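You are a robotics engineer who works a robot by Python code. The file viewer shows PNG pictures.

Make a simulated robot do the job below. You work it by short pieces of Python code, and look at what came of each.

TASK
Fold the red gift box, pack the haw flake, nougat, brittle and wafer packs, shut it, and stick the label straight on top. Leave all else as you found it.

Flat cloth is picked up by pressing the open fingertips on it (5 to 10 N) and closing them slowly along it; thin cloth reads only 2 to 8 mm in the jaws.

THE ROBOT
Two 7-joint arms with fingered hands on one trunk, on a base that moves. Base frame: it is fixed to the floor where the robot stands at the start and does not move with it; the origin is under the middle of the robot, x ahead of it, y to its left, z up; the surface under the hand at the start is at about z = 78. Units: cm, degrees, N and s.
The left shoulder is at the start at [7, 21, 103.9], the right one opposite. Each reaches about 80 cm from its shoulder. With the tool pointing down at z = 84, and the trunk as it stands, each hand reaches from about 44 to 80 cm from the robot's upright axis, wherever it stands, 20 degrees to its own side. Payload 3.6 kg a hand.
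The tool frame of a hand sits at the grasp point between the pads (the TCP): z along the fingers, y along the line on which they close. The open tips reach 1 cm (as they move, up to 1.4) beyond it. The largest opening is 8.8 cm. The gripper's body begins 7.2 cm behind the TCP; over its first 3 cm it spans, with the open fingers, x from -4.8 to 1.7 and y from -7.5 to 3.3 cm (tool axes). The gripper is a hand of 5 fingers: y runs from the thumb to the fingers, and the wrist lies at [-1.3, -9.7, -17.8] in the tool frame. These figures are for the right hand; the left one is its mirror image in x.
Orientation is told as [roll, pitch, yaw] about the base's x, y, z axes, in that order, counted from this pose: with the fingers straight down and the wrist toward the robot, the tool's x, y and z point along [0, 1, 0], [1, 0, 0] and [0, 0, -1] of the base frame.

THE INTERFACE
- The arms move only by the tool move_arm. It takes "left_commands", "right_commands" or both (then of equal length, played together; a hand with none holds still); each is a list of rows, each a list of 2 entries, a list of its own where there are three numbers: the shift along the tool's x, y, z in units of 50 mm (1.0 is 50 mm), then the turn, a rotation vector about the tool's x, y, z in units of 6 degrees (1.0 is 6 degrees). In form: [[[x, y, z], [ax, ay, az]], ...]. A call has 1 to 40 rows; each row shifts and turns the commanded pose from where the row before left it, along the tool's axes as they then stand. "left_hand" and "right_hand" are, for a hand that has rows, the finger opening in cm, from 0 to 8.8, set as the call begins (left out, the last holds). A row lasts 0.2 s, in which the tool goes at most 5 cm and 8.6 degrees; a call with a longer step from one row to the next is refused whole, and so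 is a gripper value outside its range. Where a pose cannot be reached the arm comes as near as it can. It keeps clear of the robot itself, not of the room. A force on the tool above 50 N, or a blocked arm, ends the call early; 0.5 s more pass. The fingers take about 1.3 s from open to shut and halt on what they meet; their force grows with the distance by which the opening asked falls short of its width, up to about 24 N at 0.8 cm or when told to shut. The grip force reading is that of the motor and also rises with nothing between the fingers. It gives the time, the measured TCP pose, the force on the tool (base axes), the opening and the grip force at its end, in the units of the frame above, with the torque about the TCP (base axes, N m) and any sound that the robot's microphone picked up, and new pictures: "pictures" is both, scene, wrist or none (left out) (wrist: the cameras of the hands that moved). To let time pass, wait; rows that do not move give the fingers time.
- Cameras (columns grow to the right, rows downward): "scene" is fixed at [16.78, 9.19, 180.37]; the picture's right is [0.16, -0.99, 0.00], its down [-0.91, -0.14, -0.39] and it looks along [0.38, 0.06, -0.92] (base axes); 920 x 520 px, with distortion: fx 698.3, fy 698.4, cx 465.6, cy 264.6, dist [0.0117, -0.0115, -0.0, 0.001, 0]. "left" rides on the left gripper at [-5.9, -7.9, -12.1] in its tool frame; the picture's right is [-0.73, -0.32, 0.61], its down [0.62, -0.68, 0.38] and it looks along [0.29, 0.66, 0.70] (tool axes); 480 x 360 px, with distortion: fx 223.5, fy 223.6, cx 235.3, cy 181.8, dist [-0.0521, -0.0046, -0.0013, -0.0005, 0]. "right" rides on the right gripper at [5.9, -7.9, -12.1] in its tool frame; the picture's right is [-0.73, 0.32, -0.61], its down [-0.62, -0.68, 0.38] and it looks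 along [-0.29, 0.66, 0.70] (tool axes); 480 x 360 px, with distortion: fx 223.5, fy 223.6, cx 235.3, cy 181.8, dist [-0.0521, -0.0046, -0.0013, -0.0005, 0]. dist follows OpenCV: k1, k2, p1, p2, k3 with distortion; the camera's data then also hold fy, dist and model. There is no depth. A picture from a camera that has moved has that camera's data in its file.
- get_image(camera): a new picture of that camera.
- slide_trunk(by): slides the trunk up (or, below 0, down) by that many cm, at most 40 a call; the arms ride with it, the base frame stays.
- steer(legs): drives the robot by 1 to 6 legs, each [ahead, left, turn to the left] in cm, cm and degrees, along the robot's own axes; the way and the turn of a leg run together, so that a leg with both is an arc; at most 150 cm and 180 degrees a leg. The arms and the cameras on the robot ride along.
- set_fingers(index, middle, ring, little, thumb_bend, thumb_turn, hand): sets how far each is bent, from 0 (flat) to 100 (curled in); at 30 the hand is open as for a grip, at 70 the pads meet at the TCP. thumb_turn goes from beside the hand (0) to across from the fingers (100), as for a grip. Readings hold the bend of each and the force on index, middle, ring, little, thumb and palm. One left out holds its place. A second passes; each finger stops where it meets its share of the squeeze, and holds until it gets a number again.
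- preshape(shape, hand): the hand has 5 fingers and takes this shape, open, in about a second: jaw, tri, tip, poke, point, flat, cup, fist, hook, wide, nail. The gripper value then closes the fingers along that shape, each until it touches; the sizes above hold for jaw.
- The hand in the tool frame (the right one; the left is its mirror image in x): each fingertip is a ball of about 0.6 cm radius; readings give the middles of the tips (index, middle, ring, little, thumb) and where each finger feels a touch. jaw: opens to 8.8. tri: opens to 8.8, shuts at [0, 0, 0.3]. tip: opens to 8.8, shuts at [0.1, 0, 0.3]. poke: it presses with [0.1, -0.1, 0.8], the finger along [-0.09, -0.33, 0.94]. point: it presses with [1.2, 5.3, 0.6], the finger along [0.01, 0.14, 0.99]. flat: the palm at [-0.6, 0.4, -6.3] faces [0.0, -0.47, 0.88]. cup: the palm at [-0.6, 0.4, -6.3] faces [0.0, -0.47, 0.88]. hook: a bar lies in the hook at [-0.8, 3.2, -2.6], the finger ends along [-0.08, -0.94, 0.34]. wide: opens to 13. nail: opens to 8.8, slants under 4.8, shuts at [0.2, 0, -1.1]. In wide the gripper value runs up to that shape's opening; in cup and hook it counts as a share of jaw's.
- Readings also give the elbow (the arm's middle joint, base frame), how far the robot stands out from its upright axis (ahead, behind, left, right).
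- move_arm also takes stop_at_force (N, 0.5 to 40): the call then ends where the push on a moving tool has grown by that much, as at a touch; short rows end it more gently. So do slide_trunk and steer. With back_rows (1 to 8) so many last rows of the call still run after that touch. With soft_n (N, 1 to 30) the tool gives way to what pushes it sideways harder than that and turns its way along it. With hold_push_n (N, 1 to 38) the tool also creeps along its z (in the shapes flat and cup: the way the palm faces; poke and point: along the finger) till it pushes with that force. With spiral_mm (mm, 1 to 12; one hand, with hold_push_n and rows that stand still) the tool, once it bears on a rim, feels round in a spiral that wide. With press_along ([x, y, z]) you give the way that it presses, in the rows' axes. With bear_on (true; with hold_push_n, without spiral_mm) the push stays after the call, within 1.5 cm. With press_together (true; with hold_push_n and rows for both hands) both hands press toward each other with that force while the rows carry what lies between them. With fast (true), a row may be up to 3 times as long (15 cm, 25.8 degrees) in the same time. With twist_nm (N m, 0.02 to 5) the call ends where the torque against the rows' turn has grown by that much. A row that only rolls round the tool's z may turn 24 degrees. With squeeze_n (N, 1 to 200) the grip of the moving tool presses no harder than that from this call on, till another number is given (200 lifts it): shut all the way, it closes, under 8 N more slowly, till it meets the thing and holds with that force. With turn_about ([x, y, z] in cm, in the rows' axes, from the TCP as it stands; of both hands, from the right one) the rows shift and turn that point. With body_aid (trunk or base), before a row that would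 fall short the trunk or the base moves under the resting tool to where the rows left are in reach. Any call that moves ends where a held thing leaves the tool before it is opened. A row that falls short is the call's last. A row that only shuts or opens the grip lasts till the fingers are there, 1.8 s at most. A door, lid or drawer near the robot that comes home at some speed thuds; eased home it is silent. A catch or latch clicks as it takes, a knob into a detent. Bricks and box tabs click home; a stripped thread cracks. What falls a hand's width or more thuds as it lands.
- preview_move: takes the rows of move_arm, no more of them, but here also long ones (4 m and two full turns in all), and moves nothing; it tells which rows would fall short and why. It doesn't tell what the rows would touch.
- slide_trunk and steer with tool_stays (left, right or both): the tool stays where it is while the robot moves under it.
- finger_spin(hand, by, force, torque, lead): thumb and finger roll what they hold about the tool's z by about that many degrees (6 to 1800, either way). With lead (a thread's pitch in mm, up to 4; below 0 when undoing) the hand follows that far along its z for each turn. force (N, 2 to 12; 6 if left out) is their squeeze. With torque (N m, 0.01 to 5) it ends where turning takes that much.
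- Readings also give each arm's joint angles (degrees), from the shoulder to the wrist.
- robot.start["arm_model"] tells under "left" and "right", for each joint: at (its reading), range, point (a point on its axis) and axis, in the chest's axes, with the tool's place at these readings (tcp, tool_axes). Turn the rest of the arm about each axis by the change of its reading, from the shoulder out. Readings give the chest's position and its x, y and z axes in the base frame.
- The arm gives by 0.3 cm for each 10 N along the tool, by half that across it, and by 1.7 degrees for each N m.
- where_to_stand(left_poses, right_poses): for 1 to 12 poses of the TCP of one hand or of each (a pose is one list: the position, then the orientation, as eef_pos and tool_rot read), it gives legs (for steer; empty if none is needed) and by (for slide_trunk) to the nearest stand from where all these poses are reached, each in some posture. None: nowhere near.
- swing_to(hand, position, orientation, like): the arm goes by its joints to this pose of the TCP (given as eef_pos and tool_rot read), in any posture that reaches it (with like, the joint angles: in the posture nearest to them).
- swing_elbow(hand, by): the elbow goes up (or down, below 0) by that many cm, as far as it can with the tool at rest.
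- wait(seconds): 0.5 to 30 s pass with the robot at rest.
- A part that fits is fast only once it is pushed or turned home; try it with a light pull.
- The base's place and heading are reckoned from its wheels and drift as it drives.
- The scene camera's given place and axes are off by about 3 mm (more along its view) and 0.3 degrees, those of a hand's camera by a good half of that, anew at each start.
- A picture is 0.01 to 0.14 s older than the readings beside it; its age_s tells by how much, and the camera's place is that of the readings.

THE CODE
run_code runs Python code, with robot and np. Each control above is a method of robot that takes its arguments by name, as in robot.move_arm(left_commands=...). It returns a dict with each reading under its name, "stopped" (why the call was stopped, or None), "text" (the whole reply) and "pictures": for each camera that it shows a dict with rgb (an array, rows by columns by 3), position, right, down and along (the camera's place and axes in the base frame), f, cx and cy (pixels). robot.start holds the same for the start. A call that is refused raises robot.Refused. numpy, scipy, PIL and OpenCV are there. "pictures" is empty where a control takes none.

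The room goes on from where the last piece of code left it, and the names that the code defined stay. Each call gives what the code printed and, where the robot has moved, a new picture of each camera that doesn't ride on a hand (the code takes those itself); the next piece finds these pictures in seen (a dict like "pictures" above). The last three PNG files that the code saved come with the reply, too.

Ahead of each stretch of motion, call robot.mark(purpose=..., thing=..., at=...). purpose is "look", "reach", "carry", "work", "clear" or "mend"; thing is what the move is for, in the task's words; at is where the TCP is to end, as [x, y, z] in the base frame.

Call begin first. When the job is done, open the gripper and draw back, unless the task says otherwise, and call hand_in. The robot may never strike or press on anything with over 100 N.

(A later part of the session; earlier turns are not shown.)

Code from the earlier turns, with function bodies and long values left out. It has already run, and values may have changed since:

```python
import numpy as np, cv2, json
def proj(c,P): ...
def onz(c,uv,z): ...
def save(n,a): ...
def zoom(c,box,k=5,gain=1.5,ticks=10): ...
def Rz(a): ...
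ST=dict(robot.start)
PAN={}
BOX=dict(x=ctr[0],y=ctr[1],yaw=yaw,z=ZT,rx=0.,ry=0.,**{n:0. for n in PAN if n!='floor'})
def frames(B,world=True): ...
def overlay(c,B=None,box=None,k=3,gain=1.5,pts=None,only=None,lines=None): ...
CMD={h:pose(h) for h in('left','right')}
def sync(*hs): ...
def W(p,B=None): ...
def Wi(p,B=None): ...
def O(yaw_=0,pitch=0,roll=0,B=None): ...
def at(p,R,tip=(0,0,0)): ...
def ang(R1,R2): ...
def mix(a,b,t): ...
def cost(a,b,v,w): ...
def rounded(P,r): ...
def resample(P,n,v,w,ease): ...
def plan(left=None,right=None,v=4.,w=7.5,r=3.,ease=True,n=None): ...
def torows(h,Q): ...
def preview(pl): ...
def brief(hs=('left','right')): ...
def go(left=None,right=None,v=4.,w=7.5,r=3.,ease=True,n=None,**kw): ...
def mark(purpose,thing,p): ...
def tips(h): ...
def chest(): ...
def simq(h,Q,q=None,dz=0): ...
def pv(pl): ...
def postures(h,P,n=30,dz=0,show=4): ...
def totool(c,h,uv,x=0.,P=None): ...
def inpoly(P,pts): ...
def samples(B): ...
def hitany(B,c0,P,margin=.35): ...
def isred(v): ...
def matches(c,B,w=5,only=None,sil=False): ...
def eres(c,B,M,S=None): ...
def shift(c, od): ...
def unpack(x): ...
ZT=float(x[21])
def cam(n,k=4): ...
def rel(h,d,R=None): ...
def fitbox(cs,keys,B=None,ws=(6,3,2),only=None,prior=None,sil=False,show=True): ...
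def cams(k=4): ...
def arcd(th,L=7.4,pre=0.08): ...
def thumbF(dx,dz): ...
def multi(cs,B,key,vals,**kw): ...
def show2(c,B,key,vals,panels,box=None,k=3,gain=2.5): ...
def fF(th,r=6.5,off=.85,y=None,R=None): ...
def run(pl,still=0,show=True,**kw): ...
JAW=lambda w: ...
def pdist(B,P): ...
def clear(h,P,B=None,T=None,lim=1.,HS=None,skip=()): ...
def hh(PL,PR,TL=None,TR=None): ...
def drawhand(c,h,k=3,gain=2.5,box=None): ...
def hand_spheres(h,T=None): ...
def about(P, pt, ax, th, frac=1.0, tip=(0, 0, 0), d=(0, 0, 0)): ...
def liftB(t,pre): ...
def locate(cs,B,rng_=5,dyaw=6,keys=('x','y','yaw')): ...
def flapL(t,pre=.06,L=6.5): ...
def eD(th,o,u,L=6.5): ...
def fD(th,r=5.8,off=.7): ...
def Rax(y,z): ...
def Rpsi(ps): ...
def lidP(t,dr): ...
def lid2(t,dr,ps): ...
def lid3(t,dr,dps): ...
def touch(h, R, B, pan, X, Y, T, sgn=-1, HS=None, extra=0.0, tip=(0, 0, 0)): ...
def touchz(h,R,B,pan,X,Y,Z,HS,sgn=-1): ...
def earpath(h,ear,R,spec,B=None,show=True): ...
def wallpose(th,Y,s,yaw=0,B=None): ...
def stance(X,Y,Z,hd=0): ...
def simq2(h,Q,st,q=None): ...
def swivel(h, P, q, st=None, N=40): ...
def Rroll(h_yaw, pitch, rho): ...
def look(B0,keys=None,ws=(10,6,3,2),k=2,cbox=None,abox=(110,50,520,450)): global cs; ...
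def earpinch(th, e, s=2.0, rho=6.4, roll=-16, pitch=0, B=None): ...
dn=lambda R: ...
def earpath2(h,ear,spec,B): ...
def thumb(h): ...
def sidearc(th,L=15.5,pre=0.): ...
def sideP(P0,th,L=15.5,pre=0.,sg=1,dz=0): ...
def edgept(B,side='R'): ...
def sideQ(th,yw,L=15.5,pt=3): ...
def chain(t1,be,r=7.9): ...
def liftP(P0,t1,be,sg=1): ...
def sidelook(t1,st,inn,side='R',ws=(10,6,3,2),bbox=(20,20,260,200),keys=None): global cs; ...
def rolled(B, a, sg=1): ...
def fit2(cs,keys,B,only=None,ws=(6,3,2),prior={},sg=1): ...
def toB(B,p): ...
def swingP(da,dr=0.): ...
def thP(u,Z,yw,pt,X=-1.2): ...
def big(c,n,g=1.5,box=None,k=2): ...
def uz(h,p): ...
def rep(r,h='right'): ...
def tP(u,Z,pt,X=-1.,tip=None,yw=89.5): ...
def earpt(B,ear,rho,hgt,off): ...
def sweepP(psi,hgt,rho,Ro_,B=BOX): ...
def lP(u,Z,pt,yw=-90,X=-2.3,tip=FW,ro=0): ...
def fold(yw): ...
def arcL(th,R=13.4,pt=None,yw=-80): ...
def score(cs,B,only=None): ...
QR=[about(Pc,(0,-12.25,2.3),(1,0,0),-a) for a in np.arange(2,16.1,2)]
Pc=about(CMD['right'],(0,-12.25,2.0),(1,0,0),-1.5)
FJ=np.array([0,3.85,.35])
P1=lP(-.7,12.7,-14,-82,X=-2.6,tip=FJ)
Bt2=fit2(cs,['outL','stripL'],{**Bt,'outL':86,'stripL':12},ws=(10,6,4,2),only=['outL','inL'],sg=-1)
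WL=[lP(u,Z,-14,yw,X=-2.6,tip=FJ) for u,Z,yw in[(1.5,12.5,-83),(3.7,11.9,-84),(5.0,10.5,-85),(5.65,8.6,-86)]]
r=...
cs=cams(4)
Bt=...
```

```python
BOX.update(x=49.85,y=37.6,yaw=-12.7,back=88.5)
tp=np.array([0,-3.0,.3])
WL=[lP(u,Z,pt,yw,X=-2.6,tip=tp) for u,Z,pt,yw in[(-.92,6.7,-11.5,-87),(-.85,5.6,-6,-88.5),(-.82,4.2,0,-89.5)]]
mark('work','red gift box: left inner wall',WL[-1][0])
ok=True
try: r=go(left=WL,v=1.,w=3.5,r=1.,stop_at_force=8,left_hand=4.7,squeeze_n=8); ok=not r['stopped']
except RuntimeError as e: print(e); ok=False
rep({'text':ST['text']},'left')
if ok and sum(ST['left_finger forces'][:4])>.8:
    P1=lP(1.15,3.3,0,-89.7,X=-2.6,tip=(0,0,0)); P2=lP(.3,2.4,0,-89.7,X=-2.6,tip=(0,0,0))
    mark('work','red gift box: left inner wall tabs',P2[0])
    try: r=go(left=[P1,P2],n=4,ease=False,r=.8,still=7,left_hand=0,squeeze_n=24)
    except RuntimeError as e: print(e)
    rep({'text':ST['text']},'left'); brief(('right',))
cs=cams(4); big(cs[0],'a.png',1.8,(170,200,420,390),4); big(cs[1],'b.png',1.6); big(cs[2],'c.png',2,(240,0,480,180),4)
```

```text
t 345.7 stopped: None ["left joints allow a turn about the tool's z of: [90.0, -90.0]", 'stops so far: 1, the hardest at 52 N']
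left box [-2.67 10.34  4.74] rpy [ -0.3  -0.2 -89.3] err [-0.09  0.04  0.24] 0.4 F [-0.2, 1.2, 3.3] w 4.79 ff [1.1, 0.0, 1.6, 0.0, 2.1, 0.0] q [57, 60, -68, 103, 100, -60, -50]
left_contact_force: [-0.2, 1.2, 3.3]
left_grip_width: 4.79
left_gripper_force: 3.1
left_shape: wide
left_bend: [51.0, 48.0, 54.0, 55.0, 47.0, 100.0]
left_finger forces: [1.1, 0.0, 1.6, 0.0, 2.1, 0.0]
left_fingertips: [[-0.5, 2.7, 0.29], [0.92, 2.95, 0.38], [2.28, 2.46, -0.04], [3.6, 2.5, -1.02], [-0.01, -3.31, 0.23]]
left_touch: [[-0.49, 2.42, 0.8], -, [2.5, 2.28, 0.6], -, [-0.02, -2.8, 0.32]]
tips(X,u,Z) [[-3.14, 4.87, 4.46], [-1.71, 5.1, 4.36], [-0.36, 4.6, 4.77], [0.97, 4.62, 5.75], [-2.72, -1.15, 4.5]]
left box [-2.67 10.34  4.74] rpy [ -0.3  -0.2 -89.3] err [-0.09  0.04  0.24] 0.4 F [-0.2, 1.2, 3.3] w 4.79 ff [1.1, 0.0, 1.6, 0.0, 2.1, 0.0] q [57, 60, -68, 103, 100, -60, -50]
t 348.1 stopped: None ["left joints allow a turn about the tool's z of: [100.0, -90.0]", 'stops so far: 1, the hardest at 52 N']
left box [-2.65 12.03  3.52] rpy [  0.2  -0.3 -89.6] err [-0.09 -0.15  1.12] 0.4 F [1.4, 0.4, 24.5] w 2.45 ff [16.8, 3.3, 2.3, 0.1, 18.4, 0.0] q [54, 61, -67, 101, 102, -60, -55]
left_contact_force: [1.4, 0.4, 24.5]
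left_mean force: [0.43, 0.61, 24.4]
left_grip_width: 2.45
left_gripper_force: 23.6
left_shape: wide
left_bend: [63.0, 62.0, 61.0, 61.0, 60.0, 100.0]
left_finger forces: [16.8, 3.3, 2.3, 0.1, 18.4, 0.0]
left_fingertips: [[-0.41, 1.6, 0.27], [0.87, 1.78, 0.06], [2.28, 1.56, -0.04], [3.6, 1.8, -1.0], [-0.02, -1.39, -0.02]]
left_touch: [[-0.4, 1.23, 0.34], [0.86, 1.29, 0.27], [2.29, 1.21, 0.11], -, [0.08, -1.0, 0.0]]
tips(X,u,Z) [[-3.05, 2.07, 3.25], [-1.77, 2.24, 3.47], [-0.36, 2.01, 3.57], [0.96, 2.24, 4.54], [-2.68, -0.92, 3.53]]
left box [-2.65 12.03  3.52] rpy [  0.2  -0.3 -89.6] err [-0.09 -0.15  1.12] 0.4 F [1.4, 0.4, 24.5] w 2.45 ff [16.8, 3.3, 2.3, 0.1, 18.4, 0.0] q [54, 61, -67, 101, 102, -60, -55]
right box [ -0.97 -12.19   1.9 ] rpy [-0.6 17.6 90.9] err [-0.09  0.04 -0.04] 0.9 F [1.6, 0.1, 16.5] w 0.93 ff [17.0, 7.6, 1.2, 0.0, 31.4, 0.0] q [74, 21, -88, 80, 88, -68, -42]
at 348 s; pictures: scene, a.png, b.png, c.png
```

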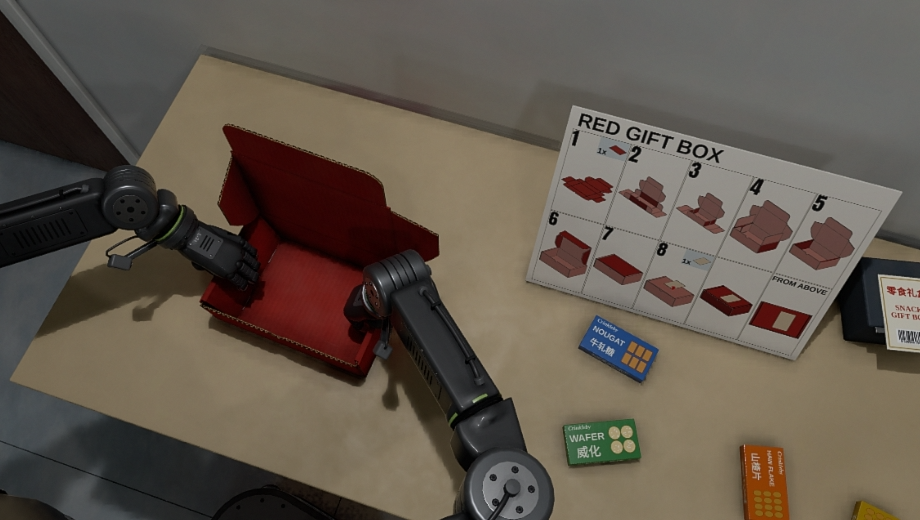

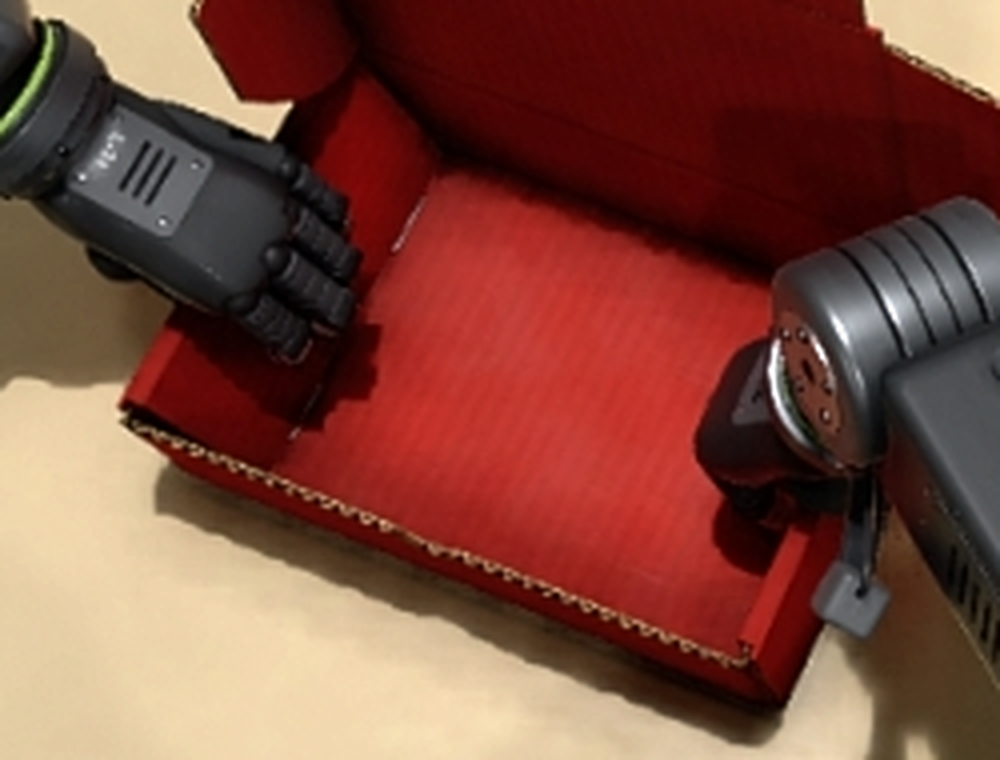

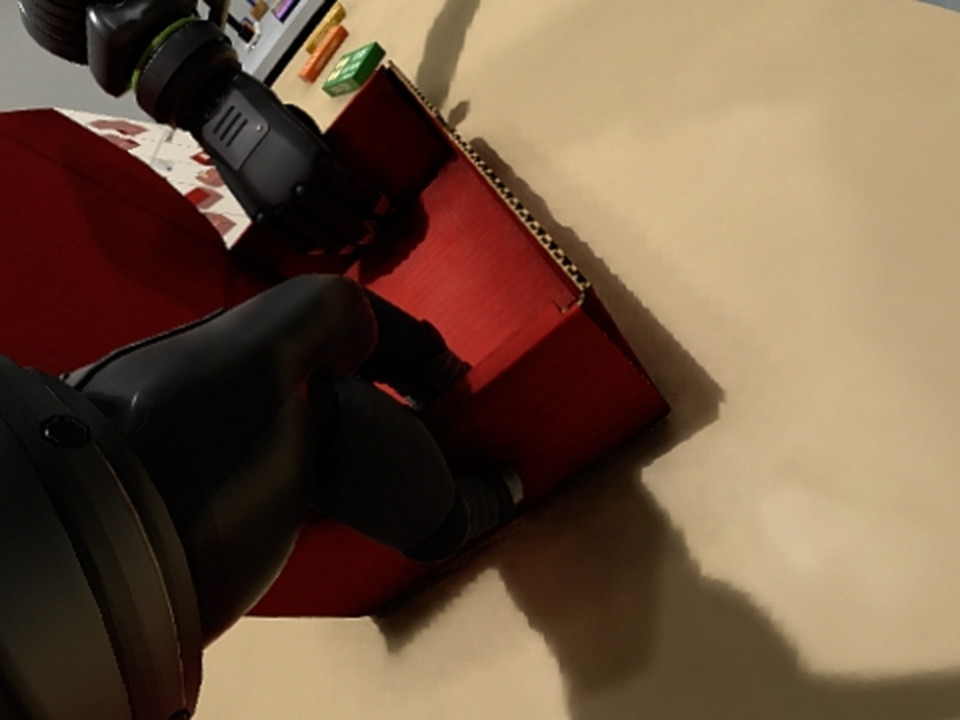

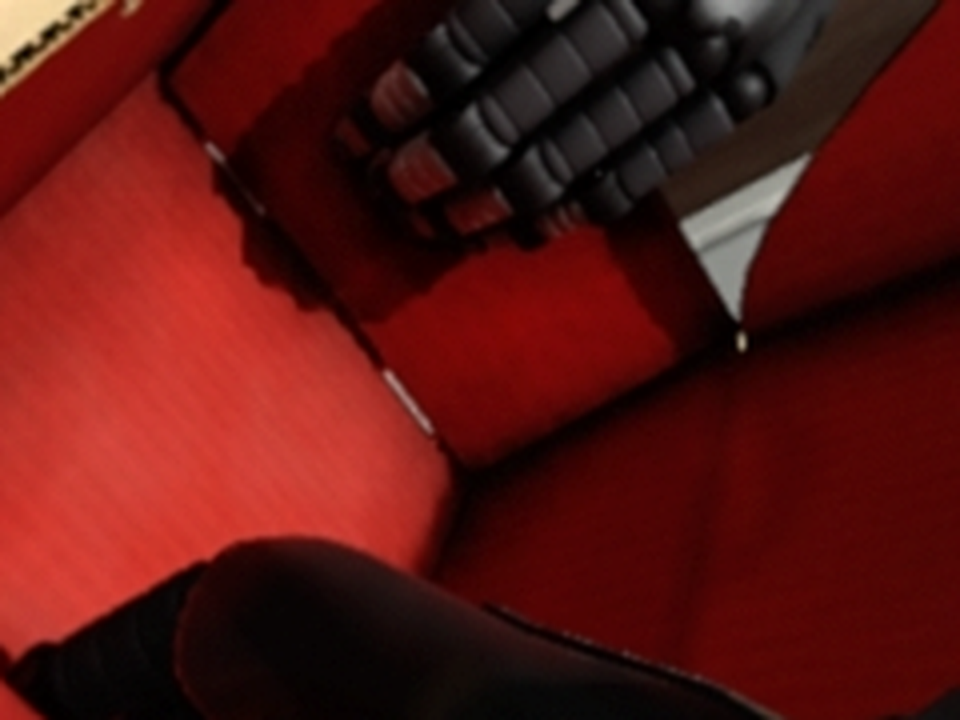

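```python
P1=lP(.35,3.5,-7,-89.7,X=-2.6,tip=(0,0,0))
mark('work','red gift box: left inner wall tabs',P1[0])
try: r=go(left=[P1],n=3,ease=False,still=6)
except RuntimeError as e: print(e)
rep({'text':ST['text']},'left'); brief(('right',))
cs=cams(4); big(cs[0],'a.png',1.8,(170,200,420,390),4); big(cs[2],'c.png',2,(240,0,480,180),4)
```

```text
t 350.0 stopped: None ["left joints allow a turn about the tool's z of: [120.0, -100.0]", 'stops so far: 1, the hardest at 52 N']
left box [-2.62 12.2   3.89] rpy [  0.1  -6.7 -89.4] err [-0.    0.06  0.39] 0.4 F [1.3, 2.3, 4.1] w 1.79 ff [12.0, 4.0, 1.7, 1.3, 21.1, 0.1] q [51, 63, -64, 100, 109, -57, -61]
left_contact_force: [1.3, 2.3, 4.1]
left_mean force: [1.11, 1.78, 4.1]
left_grip_width: 1.79
left_gripper_force: 23.8
left_shape: wide
left_bend: [62.0, 62.0, 62.0, 65.0, 60.0, 100.0]
left_finger forces: [12.0, 4.0, 1.7, 1.3, 21.1, 0.1]
left_fingertips: [[-0.58, 1.35, 0.32], [0.86, 1.48, 0.14], [2.29, 1.52, -0.03], [3.59, 1.29, -0.93], [0.01, -1.33, 0.09]]
left_touch: [[-0.62, 1.09, 0.35], [0.91, 1.18, 0.31], [2.32, 1.12, 0.16], [3.56, 0.86, -0.86], [0.08, -1.0, 0.09]]
tips(X,u,Z) [[-3.18, 1.68, 3.73], [-1.74, 1.77, 3.92], [-0.31, 1.78, 4.1], [0.98, 1.43, 4.97], [-2.62, -1.01, 3.64]]
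left box [-2.62 12.2   3.89] rpy [  0.1  -6.7 -89.4] err [-0.    0.06  0.39] 0.4 F [1.3, 2.3, 4.1] w 1.79 ff [12.0, 4.0, 1.7, 1.3, 21.1, 0.1] q [51, 63, -64, 100, 109, -57, -61]
right box [ -1.   -12.21   1.88] rpy [-0.4 17.8 91.3] err [-0.12  0.03 -0.06] 0.7 F [-2.7, -2.4, 15.3] w 1.01 ff [13.0, 8.0, 2.6, 0.1, 32.6, 0.1] q [74, 21, -88, 80, 88, -69, -42]
at 350 s; pictures: scene, a.png, c.png
```

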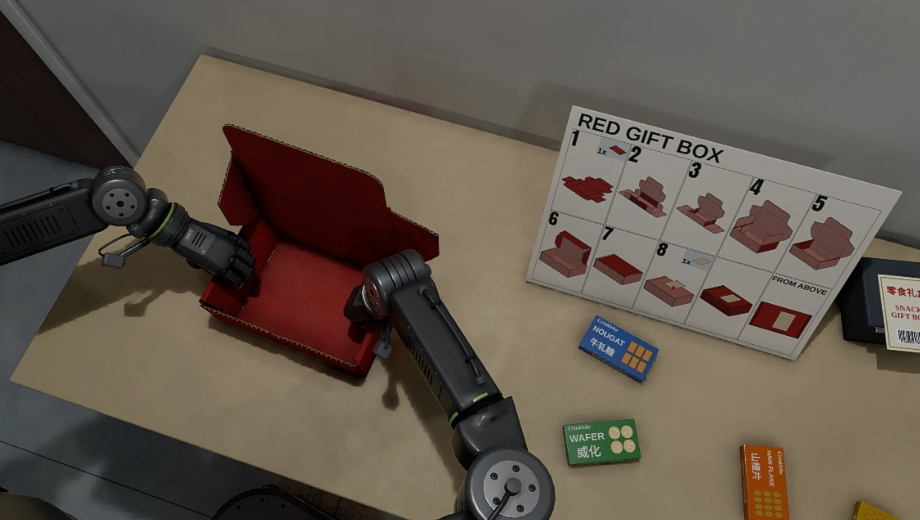

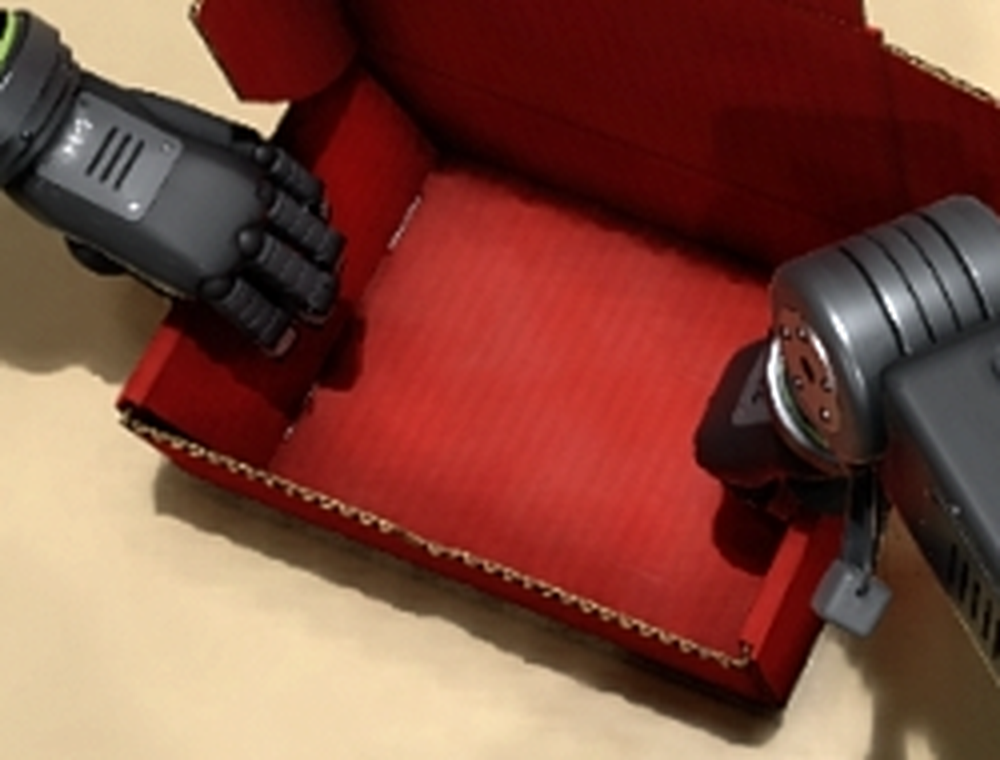

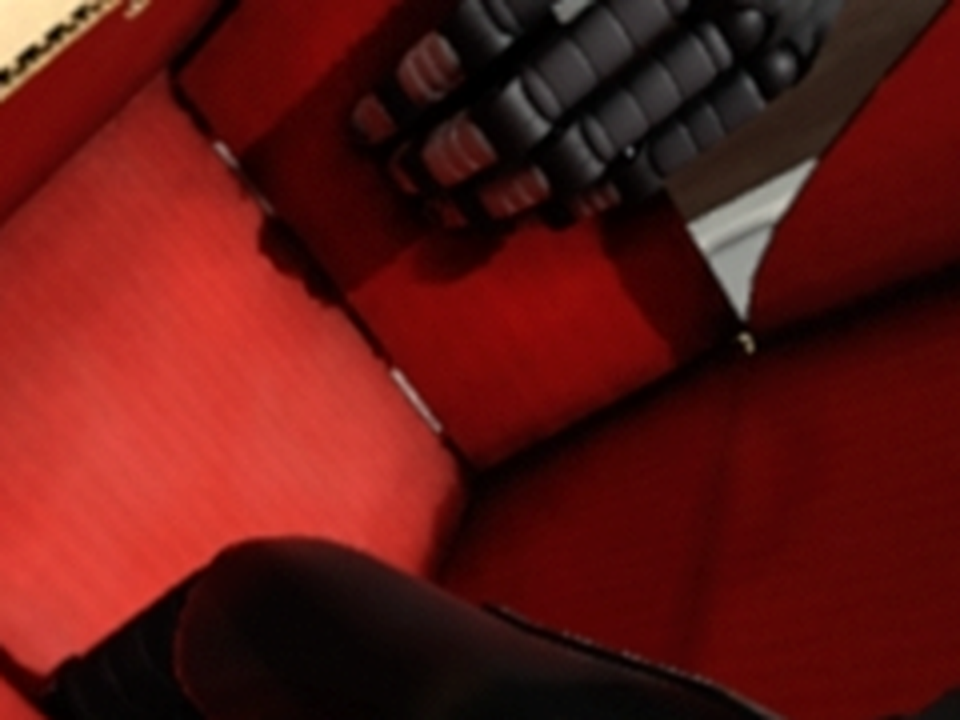

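```python
P1=lP(.85,3.3,-3,-89.7,X=-2.5,tip=(0,0,0)); P2=lP(.85,1.55,0,-89.7,X=-2.3,tip=(0,0,0))
mark('mend','red gift box: left inner wall tabs',P2[0])
pl=plan(left=[P1,P2],n=4,ease=False,r=.5); pl['left']=[mix(CMD['left'],P1,.3)]+pl['left']
try:
    r=run(pl,still=1,left_hand=3.3,squeeze_n=24); rep(r,'left')
    P3=lP(.35,1.65,0,-89.7,X=-2.3,tip=(0,0,0)); mark('work','red gift box: left inner wall tabs',P3[0])
    r=go(left=[P3],n=3,ease=False,still=7,left_hand=0,squeeze_n=200)
except RuntimeError as e: print(e)
rep({'text':ST['text']},'left'); brief(('right',))
cs=cams(4); big(cs[0],'a.png',1.8,(170,200,420,390),4); big(cs[2],'c.png',2,(240,0,480,180),4)
```

```text
t 351.8 stopped: None ["left joints allow a turn about the tool's z of: [100.0, -90.0]", 'stops so far: 1, the hardest at 52 N']
left box [-2.36 11.52  1.72] rpy [ -0.3   0.  -89.4] err [-0.09 -0.11  0.17] 0.4 F [-0.2, 0.8, 0.8] w 3.41 ff [0.8, 0.5, 0.2, 0.0, 1.6, 0.0] q [53, 60, -68, 100, 100, -59, -55]
left_contact_force: [-0.2, 0.8, 0.8]
left_grip_width: 3.41
left_gripper_force: 4.5
left_shape: wide
left_bend: [54.0, 54.0, 55.0, 56.0, 56.0, 100.0]
left_finger forces: [0.8, 0.5, 0.2, 0.0, 1.6, 0.0]
left_fingertips: [[-0.43, 2.44, 0.31], [0.97, 2.41, 0.3], [2.26, 2.34, 0.03], [3.61, 2.36, -1.06], [0.05, -2.14, 0.2]]
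left_touch: [[-0.39, 1.92, 0.47], [1.0, 1.91, 0.45], -, -, [-0.02, -1.48, 0.19]]
tips(X,u,Z) [[-2.77, 3.42, 1.41], [-1.37, 3.38, 1.41], [-0.08, 3.29, 1.67], [1.28, 3.3, 2.76], [-2.33, -1.16, 1.52]]
left box [-2.36 11.52  1.72] rpy [ -0.3   0.  -89.4] err [-0.09 -0.11  0.17] 0.4 F [-0.2, 0.8, 0.8] w 3.41 ff [0.8, 0.5, 0.2, 0.0, 1.6, 0.0] q [53, 60, -68, 100, 100, -59, -55]
t 354.1 stopped: None ["left joints allow a turn about the tool's z of: [100.0, -100.0]", 'stops so far: 1, the hardest at 52 N']
left box [-2.33 12.5   1.65] rpy [ -0.4   0.3 -89.4] err [ 0.05  0.35 -0.  ] 0.6 F [3.4, 11.1, 0.1] w 1.11 ff [6.4, 2.0, 0.0, 0.0, 19.8, 0.0] q [53, 60, -68, 99, 101, -59, -56]
left_contact_force: [3.4, 11.1, 0.1]
left_mean force: [2.7, 9.27, 0.17]
left_grip_width: 1.11
left_gripper_force: 24.6
left_shape: wide
left_bend: [70.0, 70.0, 67.0, 68.0, 65.0, 100.0]
left_finger forces: [6.4, 2.0, 0.0, 0.0, 19.8, 0.0]
left_fingertips: [[-0.56, 0.77, 0.12], [0.93, 0.84, 0.05], [2.35, 0.94, -0.03], [3.57, 0.99, -0.93], [-0.17, -0.89, 0.1]]
left_touch: [[-0.61, 0.41, 0.07], [0.87, 0.42, 0.14], -, -, [-0.02, -0.52, 0.13]]
tips(X,u,Z) [[-2.88, 0.77, 1.53], [-1.39, 0.83, 1.59], [0.03, 0.91, 1.66], [1.26, 0.95, 2.55], [-2.51, -0.89, 1.55]]
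left box [-2.33 12.5   1.65] rpy [ -0.4   0.3 -89.4] err [ 0.05  0.35 -0.  ] 0.6 F [3.4, 11.1, 0.1] w 1.11 ff [6.4, 2.0, 0.0, 0.0, 19.8, 0.0] q [53, 60, -68, 99, 101, -59, -56]
right box [ -0.97 -12.17   1.8 ] rpy [-0.4 17.8 91.2] err [-0.08  0.06 -0.14] 0.7 F [-3.5, -6.8, 16.2] w 1.02 ff [12.0, 7.4, 2.6, 0.0, 35.8, 0.0] q [74, 22, -88, 80, 88, -69, -42]
at 354 s; pictures: scene, a.png, c.png
```

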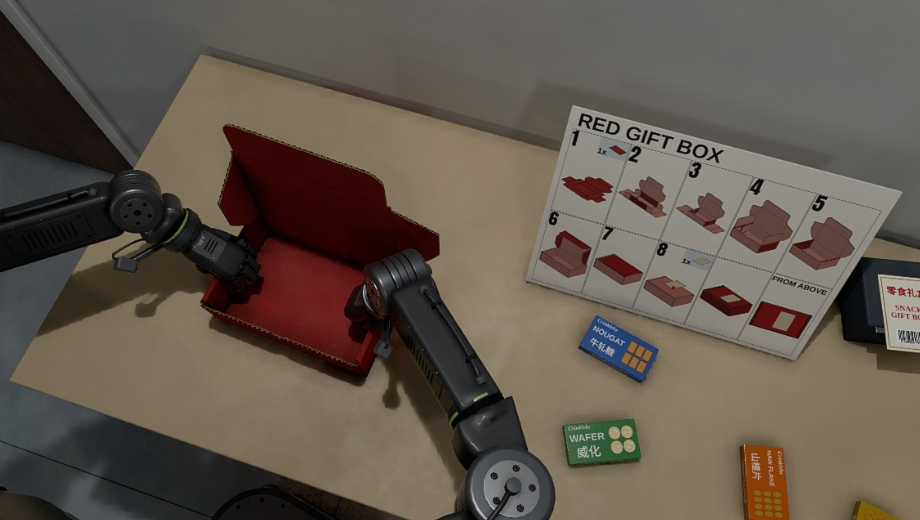

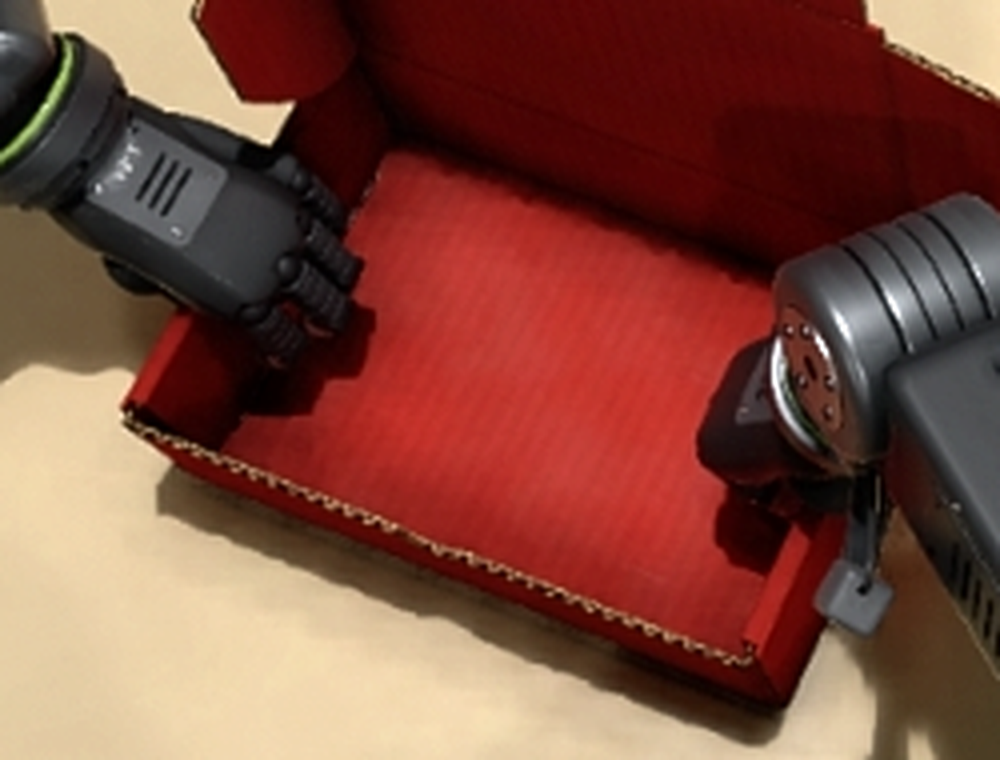

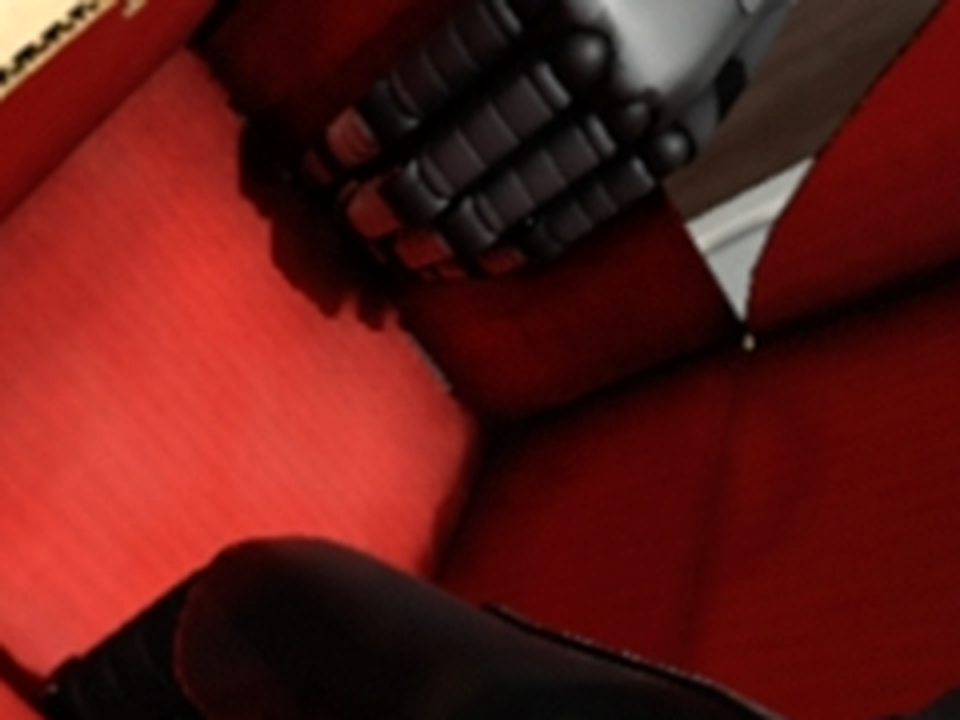

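```python
P=rel('left',(0,.4,0))
mark('work','red gift box: left inner wall tabs',P[0]-[0,0,.4])
try: r=run({'left':[P]*10},hold_push_n=22)
except RuntimeError as e: print(e)
rep({'text':ST['text']},'left'); brief(('right',))
cs=cams(4); big(cs[0],'a.png',1.8,(170,200,420,390),4); big(cs[2],'c.png',2,(240,0,480,180),4)
```

```text
t 356.3 stopped: None ["left joints allow a turn about the tool's z of: [130.0, -100.0]", 'heard: click, click', 'stops so far: 1, the hardest at 52 N']
left box [-2.27 12.62  1.16] rpy [  0.2   0.1 -89.5] err [ 0.04  0.06 -0.49] 0.3 F [0.1, 5.9, 21.1] w 1.16 ff [11.0, 3.6, 3.0, 0.1, 24.4, 0.9] q [52, 60, -67, 98, 101, -58, -57]
left_contact_force: [0.1, 5.9, 21.1]
left_mean force: [1.18, 6.58, 18.21]
left_grip_width: 1.16
left_gripper_force: 23.9
left_shape: wide
left_bend: [70.0, 69.0, 68.0, 68.0, 65.0, 100.0]
left_finger forces: [11.0, 3.6, 3.0, 0.1, 24.4, 0.9]
left_fingertips: [[-0.56, 0.77, 0.12], [0.93, 0.84, 0.05], [2.35, 0.91, -0.05], [3.57, 0.99, -0.93], [-0.09, -0.87, 0.17]]
left_touch: [[-0.62, 0.5, 0.08], [0.92, 0.49, 0.08], [2.29, 0.53, -0.03], -, [-0.1, -0.38, 0.06]]
heard: click, click
tips(X,u,Z) [[-2.82, 0.65, 1.03], [-1.33, 0.71, 1.11], [0.09, 0.77, 1.21], [1.31, 0.84, 2.1], [-2.37, -0.99, 0.99]]
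left box [-2.27 12.62  1.16] rpy [  0.2   0.1 -89.5] err [ 0.04  0.06 -0.49] 0.3 F [0.1, 5.9, 21.1] w 1.16 ff [11.0, 3.6, 3.0, 0.1, 24.4, 0.9] q [52, 60, -67, 98, 101, -58, -57]
right box [ -1.   -12.18   1.8 ] rpy [-0.4 17.8 91.2] err [-0.11  0.06 -0.14] 0.7 F [0.6, -5.6, 15.0] w 1.02 ff [12.4, 8.0, 2.7, 0.0, 34.0, 0.1] q [74, 21, -88, 80, 88, -69, -42]
at 356 s; pictures: scene, a.png, c.png
```

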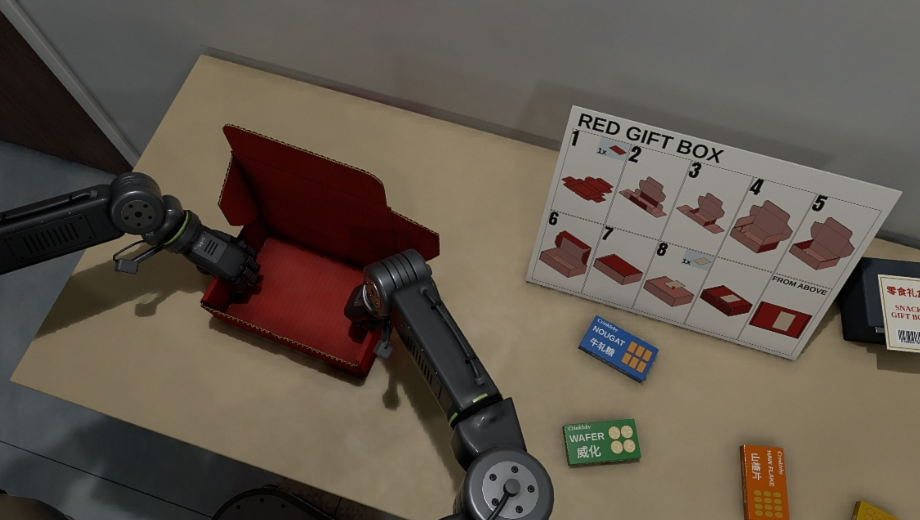

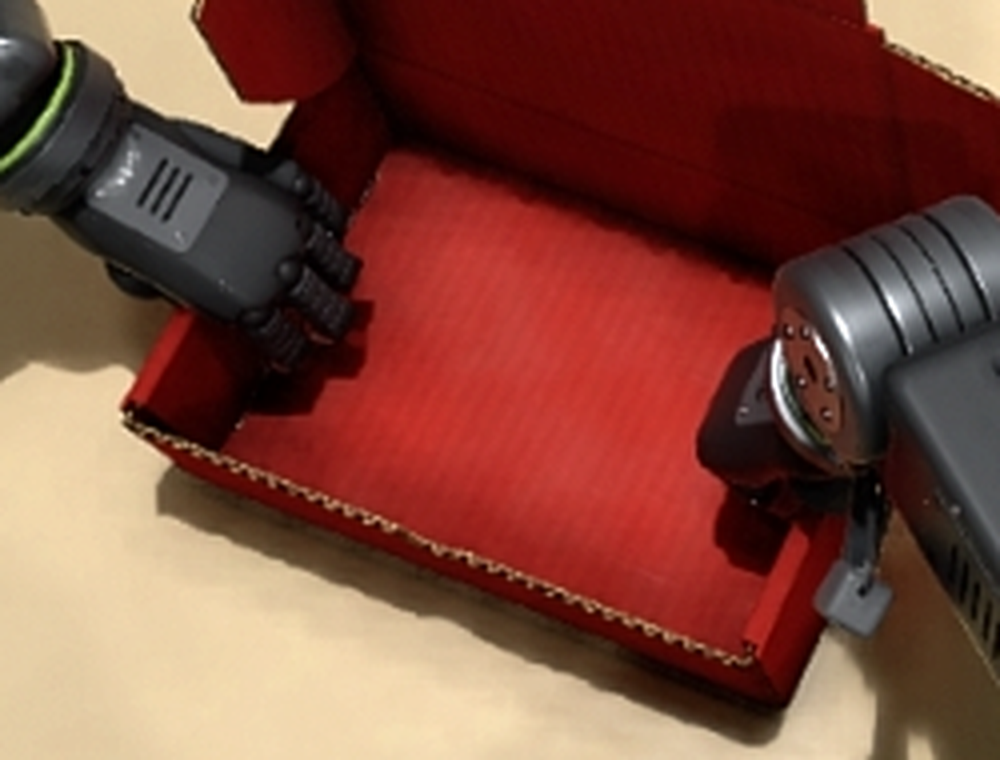

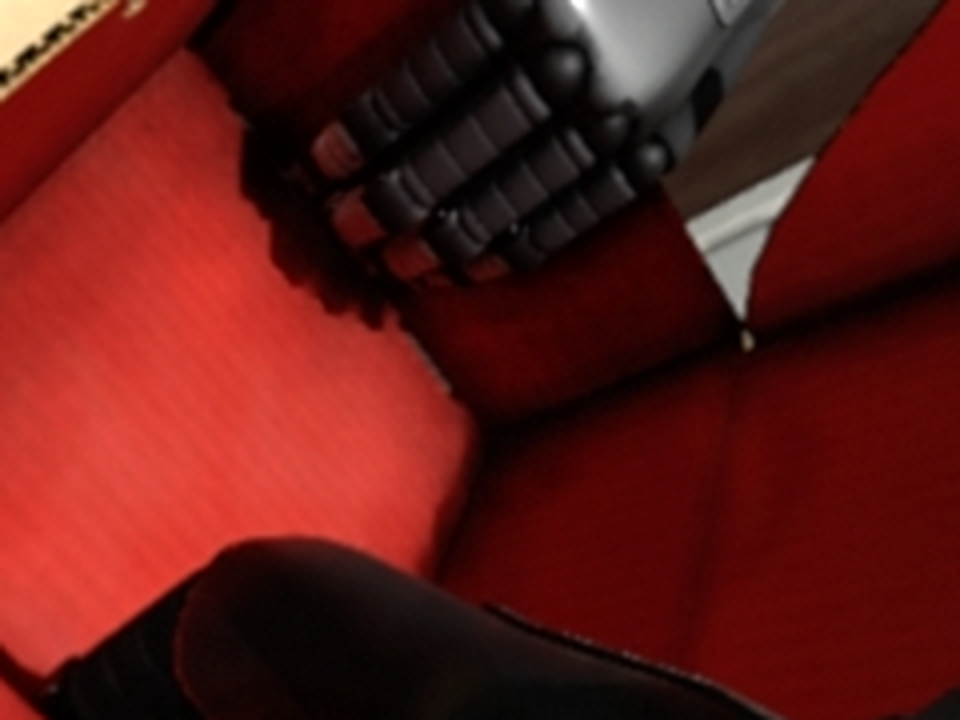

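```python
BOX.update(outL=90,stripL=90,inL=90,earBL=90,earFL=90)
cs=cams(12); c=cs[0]
save('a.png',zoom(c,(550,300,690,480),6,1.5,20)); save('b.png',zoom(c,(730,430,920,520),5,1.5,20)); big(c,'c.png',1.7,(520,210,920,365),3)
```

```text
at 356 s; pictures: a.png, b.png, c.png
```

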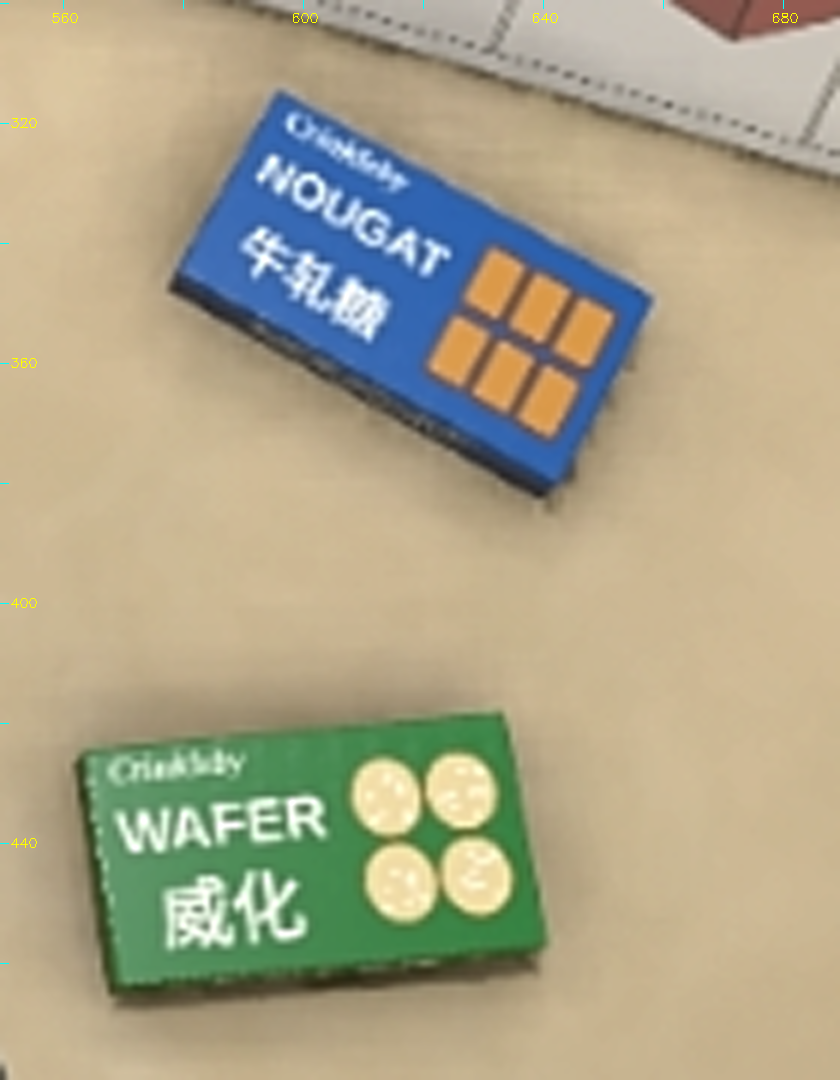

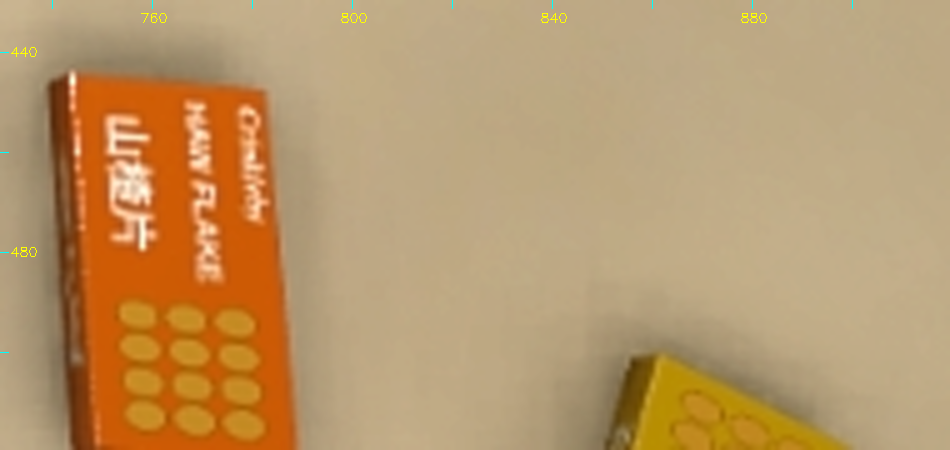

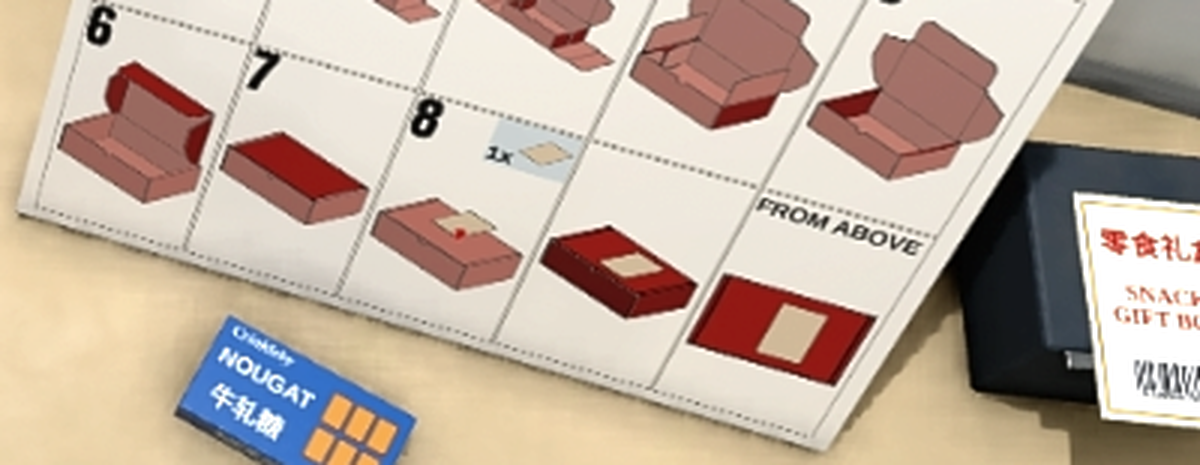

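```python
def hgt(top,bot):
    b=onz(c,np.array([bot],float),ZT)[0]; best=min((np.linalg.norm(proj(c,np.array([b+[0,0,h]]))[0]-top),h) for h in np.arange(0,5,.05)); return round(best[1],2),round(best[0],2)
print('nougat h',hgt((578.8,345),(577.8,348)),hgt((643,379.3),(640.7,382.3)),'wafer',hgt((640.5,457.2),(637.5,459.3)),'haw',hgt((744,444),(739,446.5)),'yel',hgt((861.5,500.3),(855.5,501.5)))
for n,P,h in[('nougat',[(595.8,314.7),(658.3,349.2),(643,379.3),(578.8,345)],1.7),('wafer',[(563.5,424.2),(633.3,418.3),(640.5,457.2),(568.5,463.8)],2.),('haw',[(744,444),(782.8,447.8),(789,519),(749.5,519)],1.7),('yel',[(861.5,500.3),(899,519),(855,519)],1.7),('easel',[(527,281),(795,360)],0),('label',[(877.5,274),(887,349.5)],6)]:
    Q=onz(c,np.array(P,float),ZT+h); print(n,Q[:,:2].round(2).tolist(),'mean',Q.mean(0).round(2),'sides',[(round(float(np.linalg.norm(b-a)),2),round(float(np.degrees(np.arctan2(*(b-a)[1::-1]))),1)) for a,b in zip(Q,np.roll(Q,-1,0))])
```

```text
nougat h (np.float64(1.45), np.float64(0.5)) (np.float64(1.65), np.float64(0.43)) wafer (np.float64(1.95), np.float64(0.25)) haw (np.float64(2.0), np.float64(0.35)) yel (np.float64(1.6), np.float64(0.25))
nougat [[53.48, -5.57], [49.51, -15.16], [44.61, -13.17], [48.34, -3.45]] mean [48.99 -9.34 79.9 ] sides [(10.38, -112.5), (5.29, 157.9), (10.41, 69.0), (5.56, -22.3)]
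wafer [[36.3, -2.32], [38.66, -12.05], [33.42, -13.37], [30.98, -3.55]] mean [34.84 -7.82 80.2 ] sides [(10.01, -76.3), (5.4, -165.9), (10.12, 104.0), (5.46, 12.9)]
haw [[37.54, -27.68], [37.85, -33.04], [28.44, -33.66], [27.61, -28.4]] mean [ 32.86 -30.7   79.9 ] sides [(5.37, -86.6), (9.43, -176.3), (5.32, 98.9), (9.95, 4.1)]
yel [[32.4, -43.45], [30.73, -48.28], [29.82, -42.43]] mean [ 30.98 -44.72  79.9 ] sides [(5.11, -109.1), (5.92, 98.9), (2.78, -21.5)]
easel [[58.03, 5.34], [51.54, -35.83]] mean [ 54.79 -15.24  78.2 ] sides [(41.67, -99.0), (41.67, 81.0)]
label [[64.67, -45.61], [53.05, -46.09]] mean [ 58.86 -45.85  84.2 ] sides [(11.63, -177.6), (11.63, 2.4)]
at 356 s; pictures: none, as the robot has not moved
```

```python
Bf=fit2(cs,['x','y','yaw','back','lid','dustL'],{**BOX,'y':37.75,'front':87},ws=(5,3,2),only=['floor','lid','tuck','dustR','back','outR','outL','dustL'])
save('a.png',overlay(cs[0],Bf,(160,110,460,400),3,1.7)); print(np.round(PAN['tuck']['poly'],2).tolist(),PAN['tuck']['pt'],PAN['lid']['pt'],PAN['dustR']['pt'])
```

```text
{'x': 49.73, 'y': 37.66, 'yaw': -12.4, 'back': 89.23, 'lid': -1.98, 'dustL': 96.56} [(98, 0.2), (20, 0.44), (28, 0.36)]
[[31.2, 11.0, 0.08], [36.0, 11.0, 0.08], [37.0, 10.75, 0.08], [37.8, 10.0, 0.08], [38.15, 8.9, 0.08], [38.15, -8.9, 0.08], [37.8, -10.0, 0.08], [37.0, -10.75, 0.08], [36.0, -11.0, 0.08], [31.2, -11.0, 0.08]] [31.2    0.     0.085] [15.55   0.     0.085] [  0.    -11.5     0.085]
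at 356 s; pictures: a.png
```

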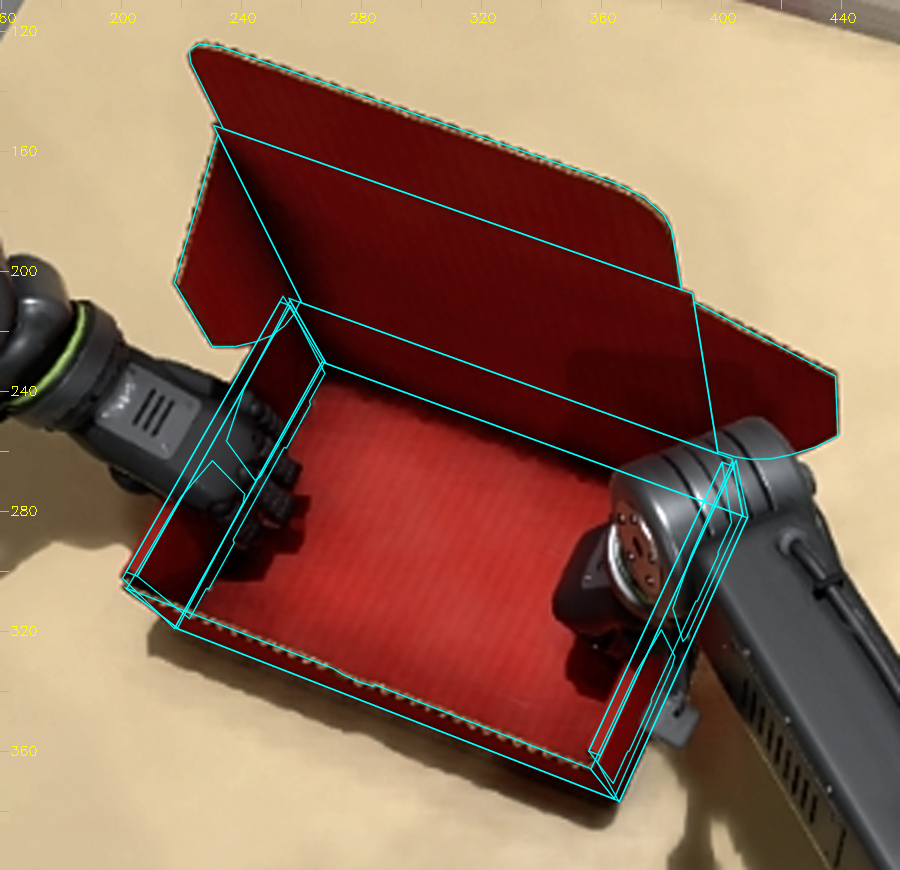

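```python
BOX.update(x=49.73,y=37.72,yaw=-12.4,back=89.2,lid=-2.,dustL=96.5,front=87.5)
def panpt(B,n,p,off=0.):
    R,t=frames(B)[n]; return R@np.array([p[0],p[1],.085-off])+t, -R[:,2]     # point on the outer side, outer normal
def push_pose(h,R,B,n,p,tip,HS):
    c,nr=panpt(B,n,p,.7); P=(c-R@tip,R)
    N,C,Rr=HS
    for it in range(8):
        d=pdist(B,C@R.T+P[0])[n]-Rr
        Rn,tn=frames(B)[n]; q=((C@R.T+P[0])-tn)@Rn
        ins=inpoly(PAN[n]['poly'],q); sd=np.where(ins,-(q[:,2]-.085)-.085-Rr,d); m=(N!='thumb')&(N!='thumbbase')
        i=np.argmin(np.where(m,sd,9)); P=(P[0]-nr*sd[i]*.9,R)
    return P,(str(N[i]),q[i,:2].round(1).tolist())
w=5.; TJ=JAW(w); HS=hand_spheres('right',TJ)
DS=[]
for psi,ld,yw,pt in[(0,-2,12,-28),(15,6,10,-28),(40,5,8,-28),(65,2,3,-28),(90,-2,-4,-30),(112,-5,-10,-33),(133,-8,-16,-36),(153,-10,-20,-38)]:
    b={**BOX,'dustR':psi,'lid':ld,'back':89.2 if ld>-4 else 88}
    P,info=push_pose('right',O(yw,pt),b,'dustR',(15.55+9.3,-11.5-5.5),TJ[0],HS); DS.append(P)
    print(psi,Wi(P[0]).round(1),info,[c for c in clear('right',P,b,HS=HS,lim=.7)])
pre=[at((-1,-12.2,6),O(90,10)),at((0,-13.5,12),O(75,-3)),at((2,-21,16.5),O(35,-20)),(DS[0][0]+Rz(BOX['yaw'])@np.array([1.0,-4,0]),DS[0][1]),(DS[0][0]+Rz(BOX['yaw'])@np.array([1.,0,0]),DS[0][1])]
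sync('right'); pl=plan(right=pre+DS,v=3,r=1.5)
o=simq('right',pl['right']); print([int(m) for q,e,m,J in o],max(e for q,e,m,J in o)); print([np.round(o[i][0]).astype(int).tolist() for i in(0,8,14,-1)])
pl=plan(right=pre,v=4,r=2); print([(i,clear('right',P,BOX,HS=HS,lim=.6)) for i,P in enumerate(pl['right']) if clear('right',P,BOX,HS=HS,lim=.6)])
```

```text
0 [  9.1 -18.1  15.5] ('index', [29.3, -17.2]) [(-0.02, 'index', 'dustR')]
15 [  5.1 -18.3  15.7] ('index', [28.9, -17.4]) [(-0.0, 'index', 'dustR')]
40 [  2.5 -17.7  15.5] ('index', [28.9, -17.9]) [(-0.0, 'index', 'dustR')]
65 [  0.8 -15.8  15.5] ('index', [28.5, -18.1]) [(-0.0, 'index', 'dustR')]
90 [  0.3 -12.8  15.8] ('index', [27.9, -18.3]) [(-0.0, 'index', 'dustR')]
112 [  1.4 -10.1  16. ] ('index', [24.9, -17.0]) [(0.0, 'index', 'dustR')]
133 [ 2.8 -8.  15.9] ('index', [24.8, -17.0]) [(0.0, 'index', 'dustR')]
153 [ 4.6 -6.5 15.6] ('index', [24.9, -17.0]) [(0.0, 'index', 'dustR')]
[21, 22, 23, 25, 27, 31, 34, 37, 35, 32, 32, 34, 35, 31, 27, 23, 19, 12, 5, 3, 2, 2, 1] 2.1953748463010478e-11
[[83, 22, -100, 81, 101, -60, -44], [72, 51, -75, 108, 75, -42, 4], [63, 38, -68, 104, 21, -53, 55], [121, -18, -140, 101, 51, -80, 146]]
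[(15, [(0.54, 'index', 'dustR'), (0.59, 'thumb', 'dustR')])]
at 356 s; pictures: none, as the robot has not moved
```

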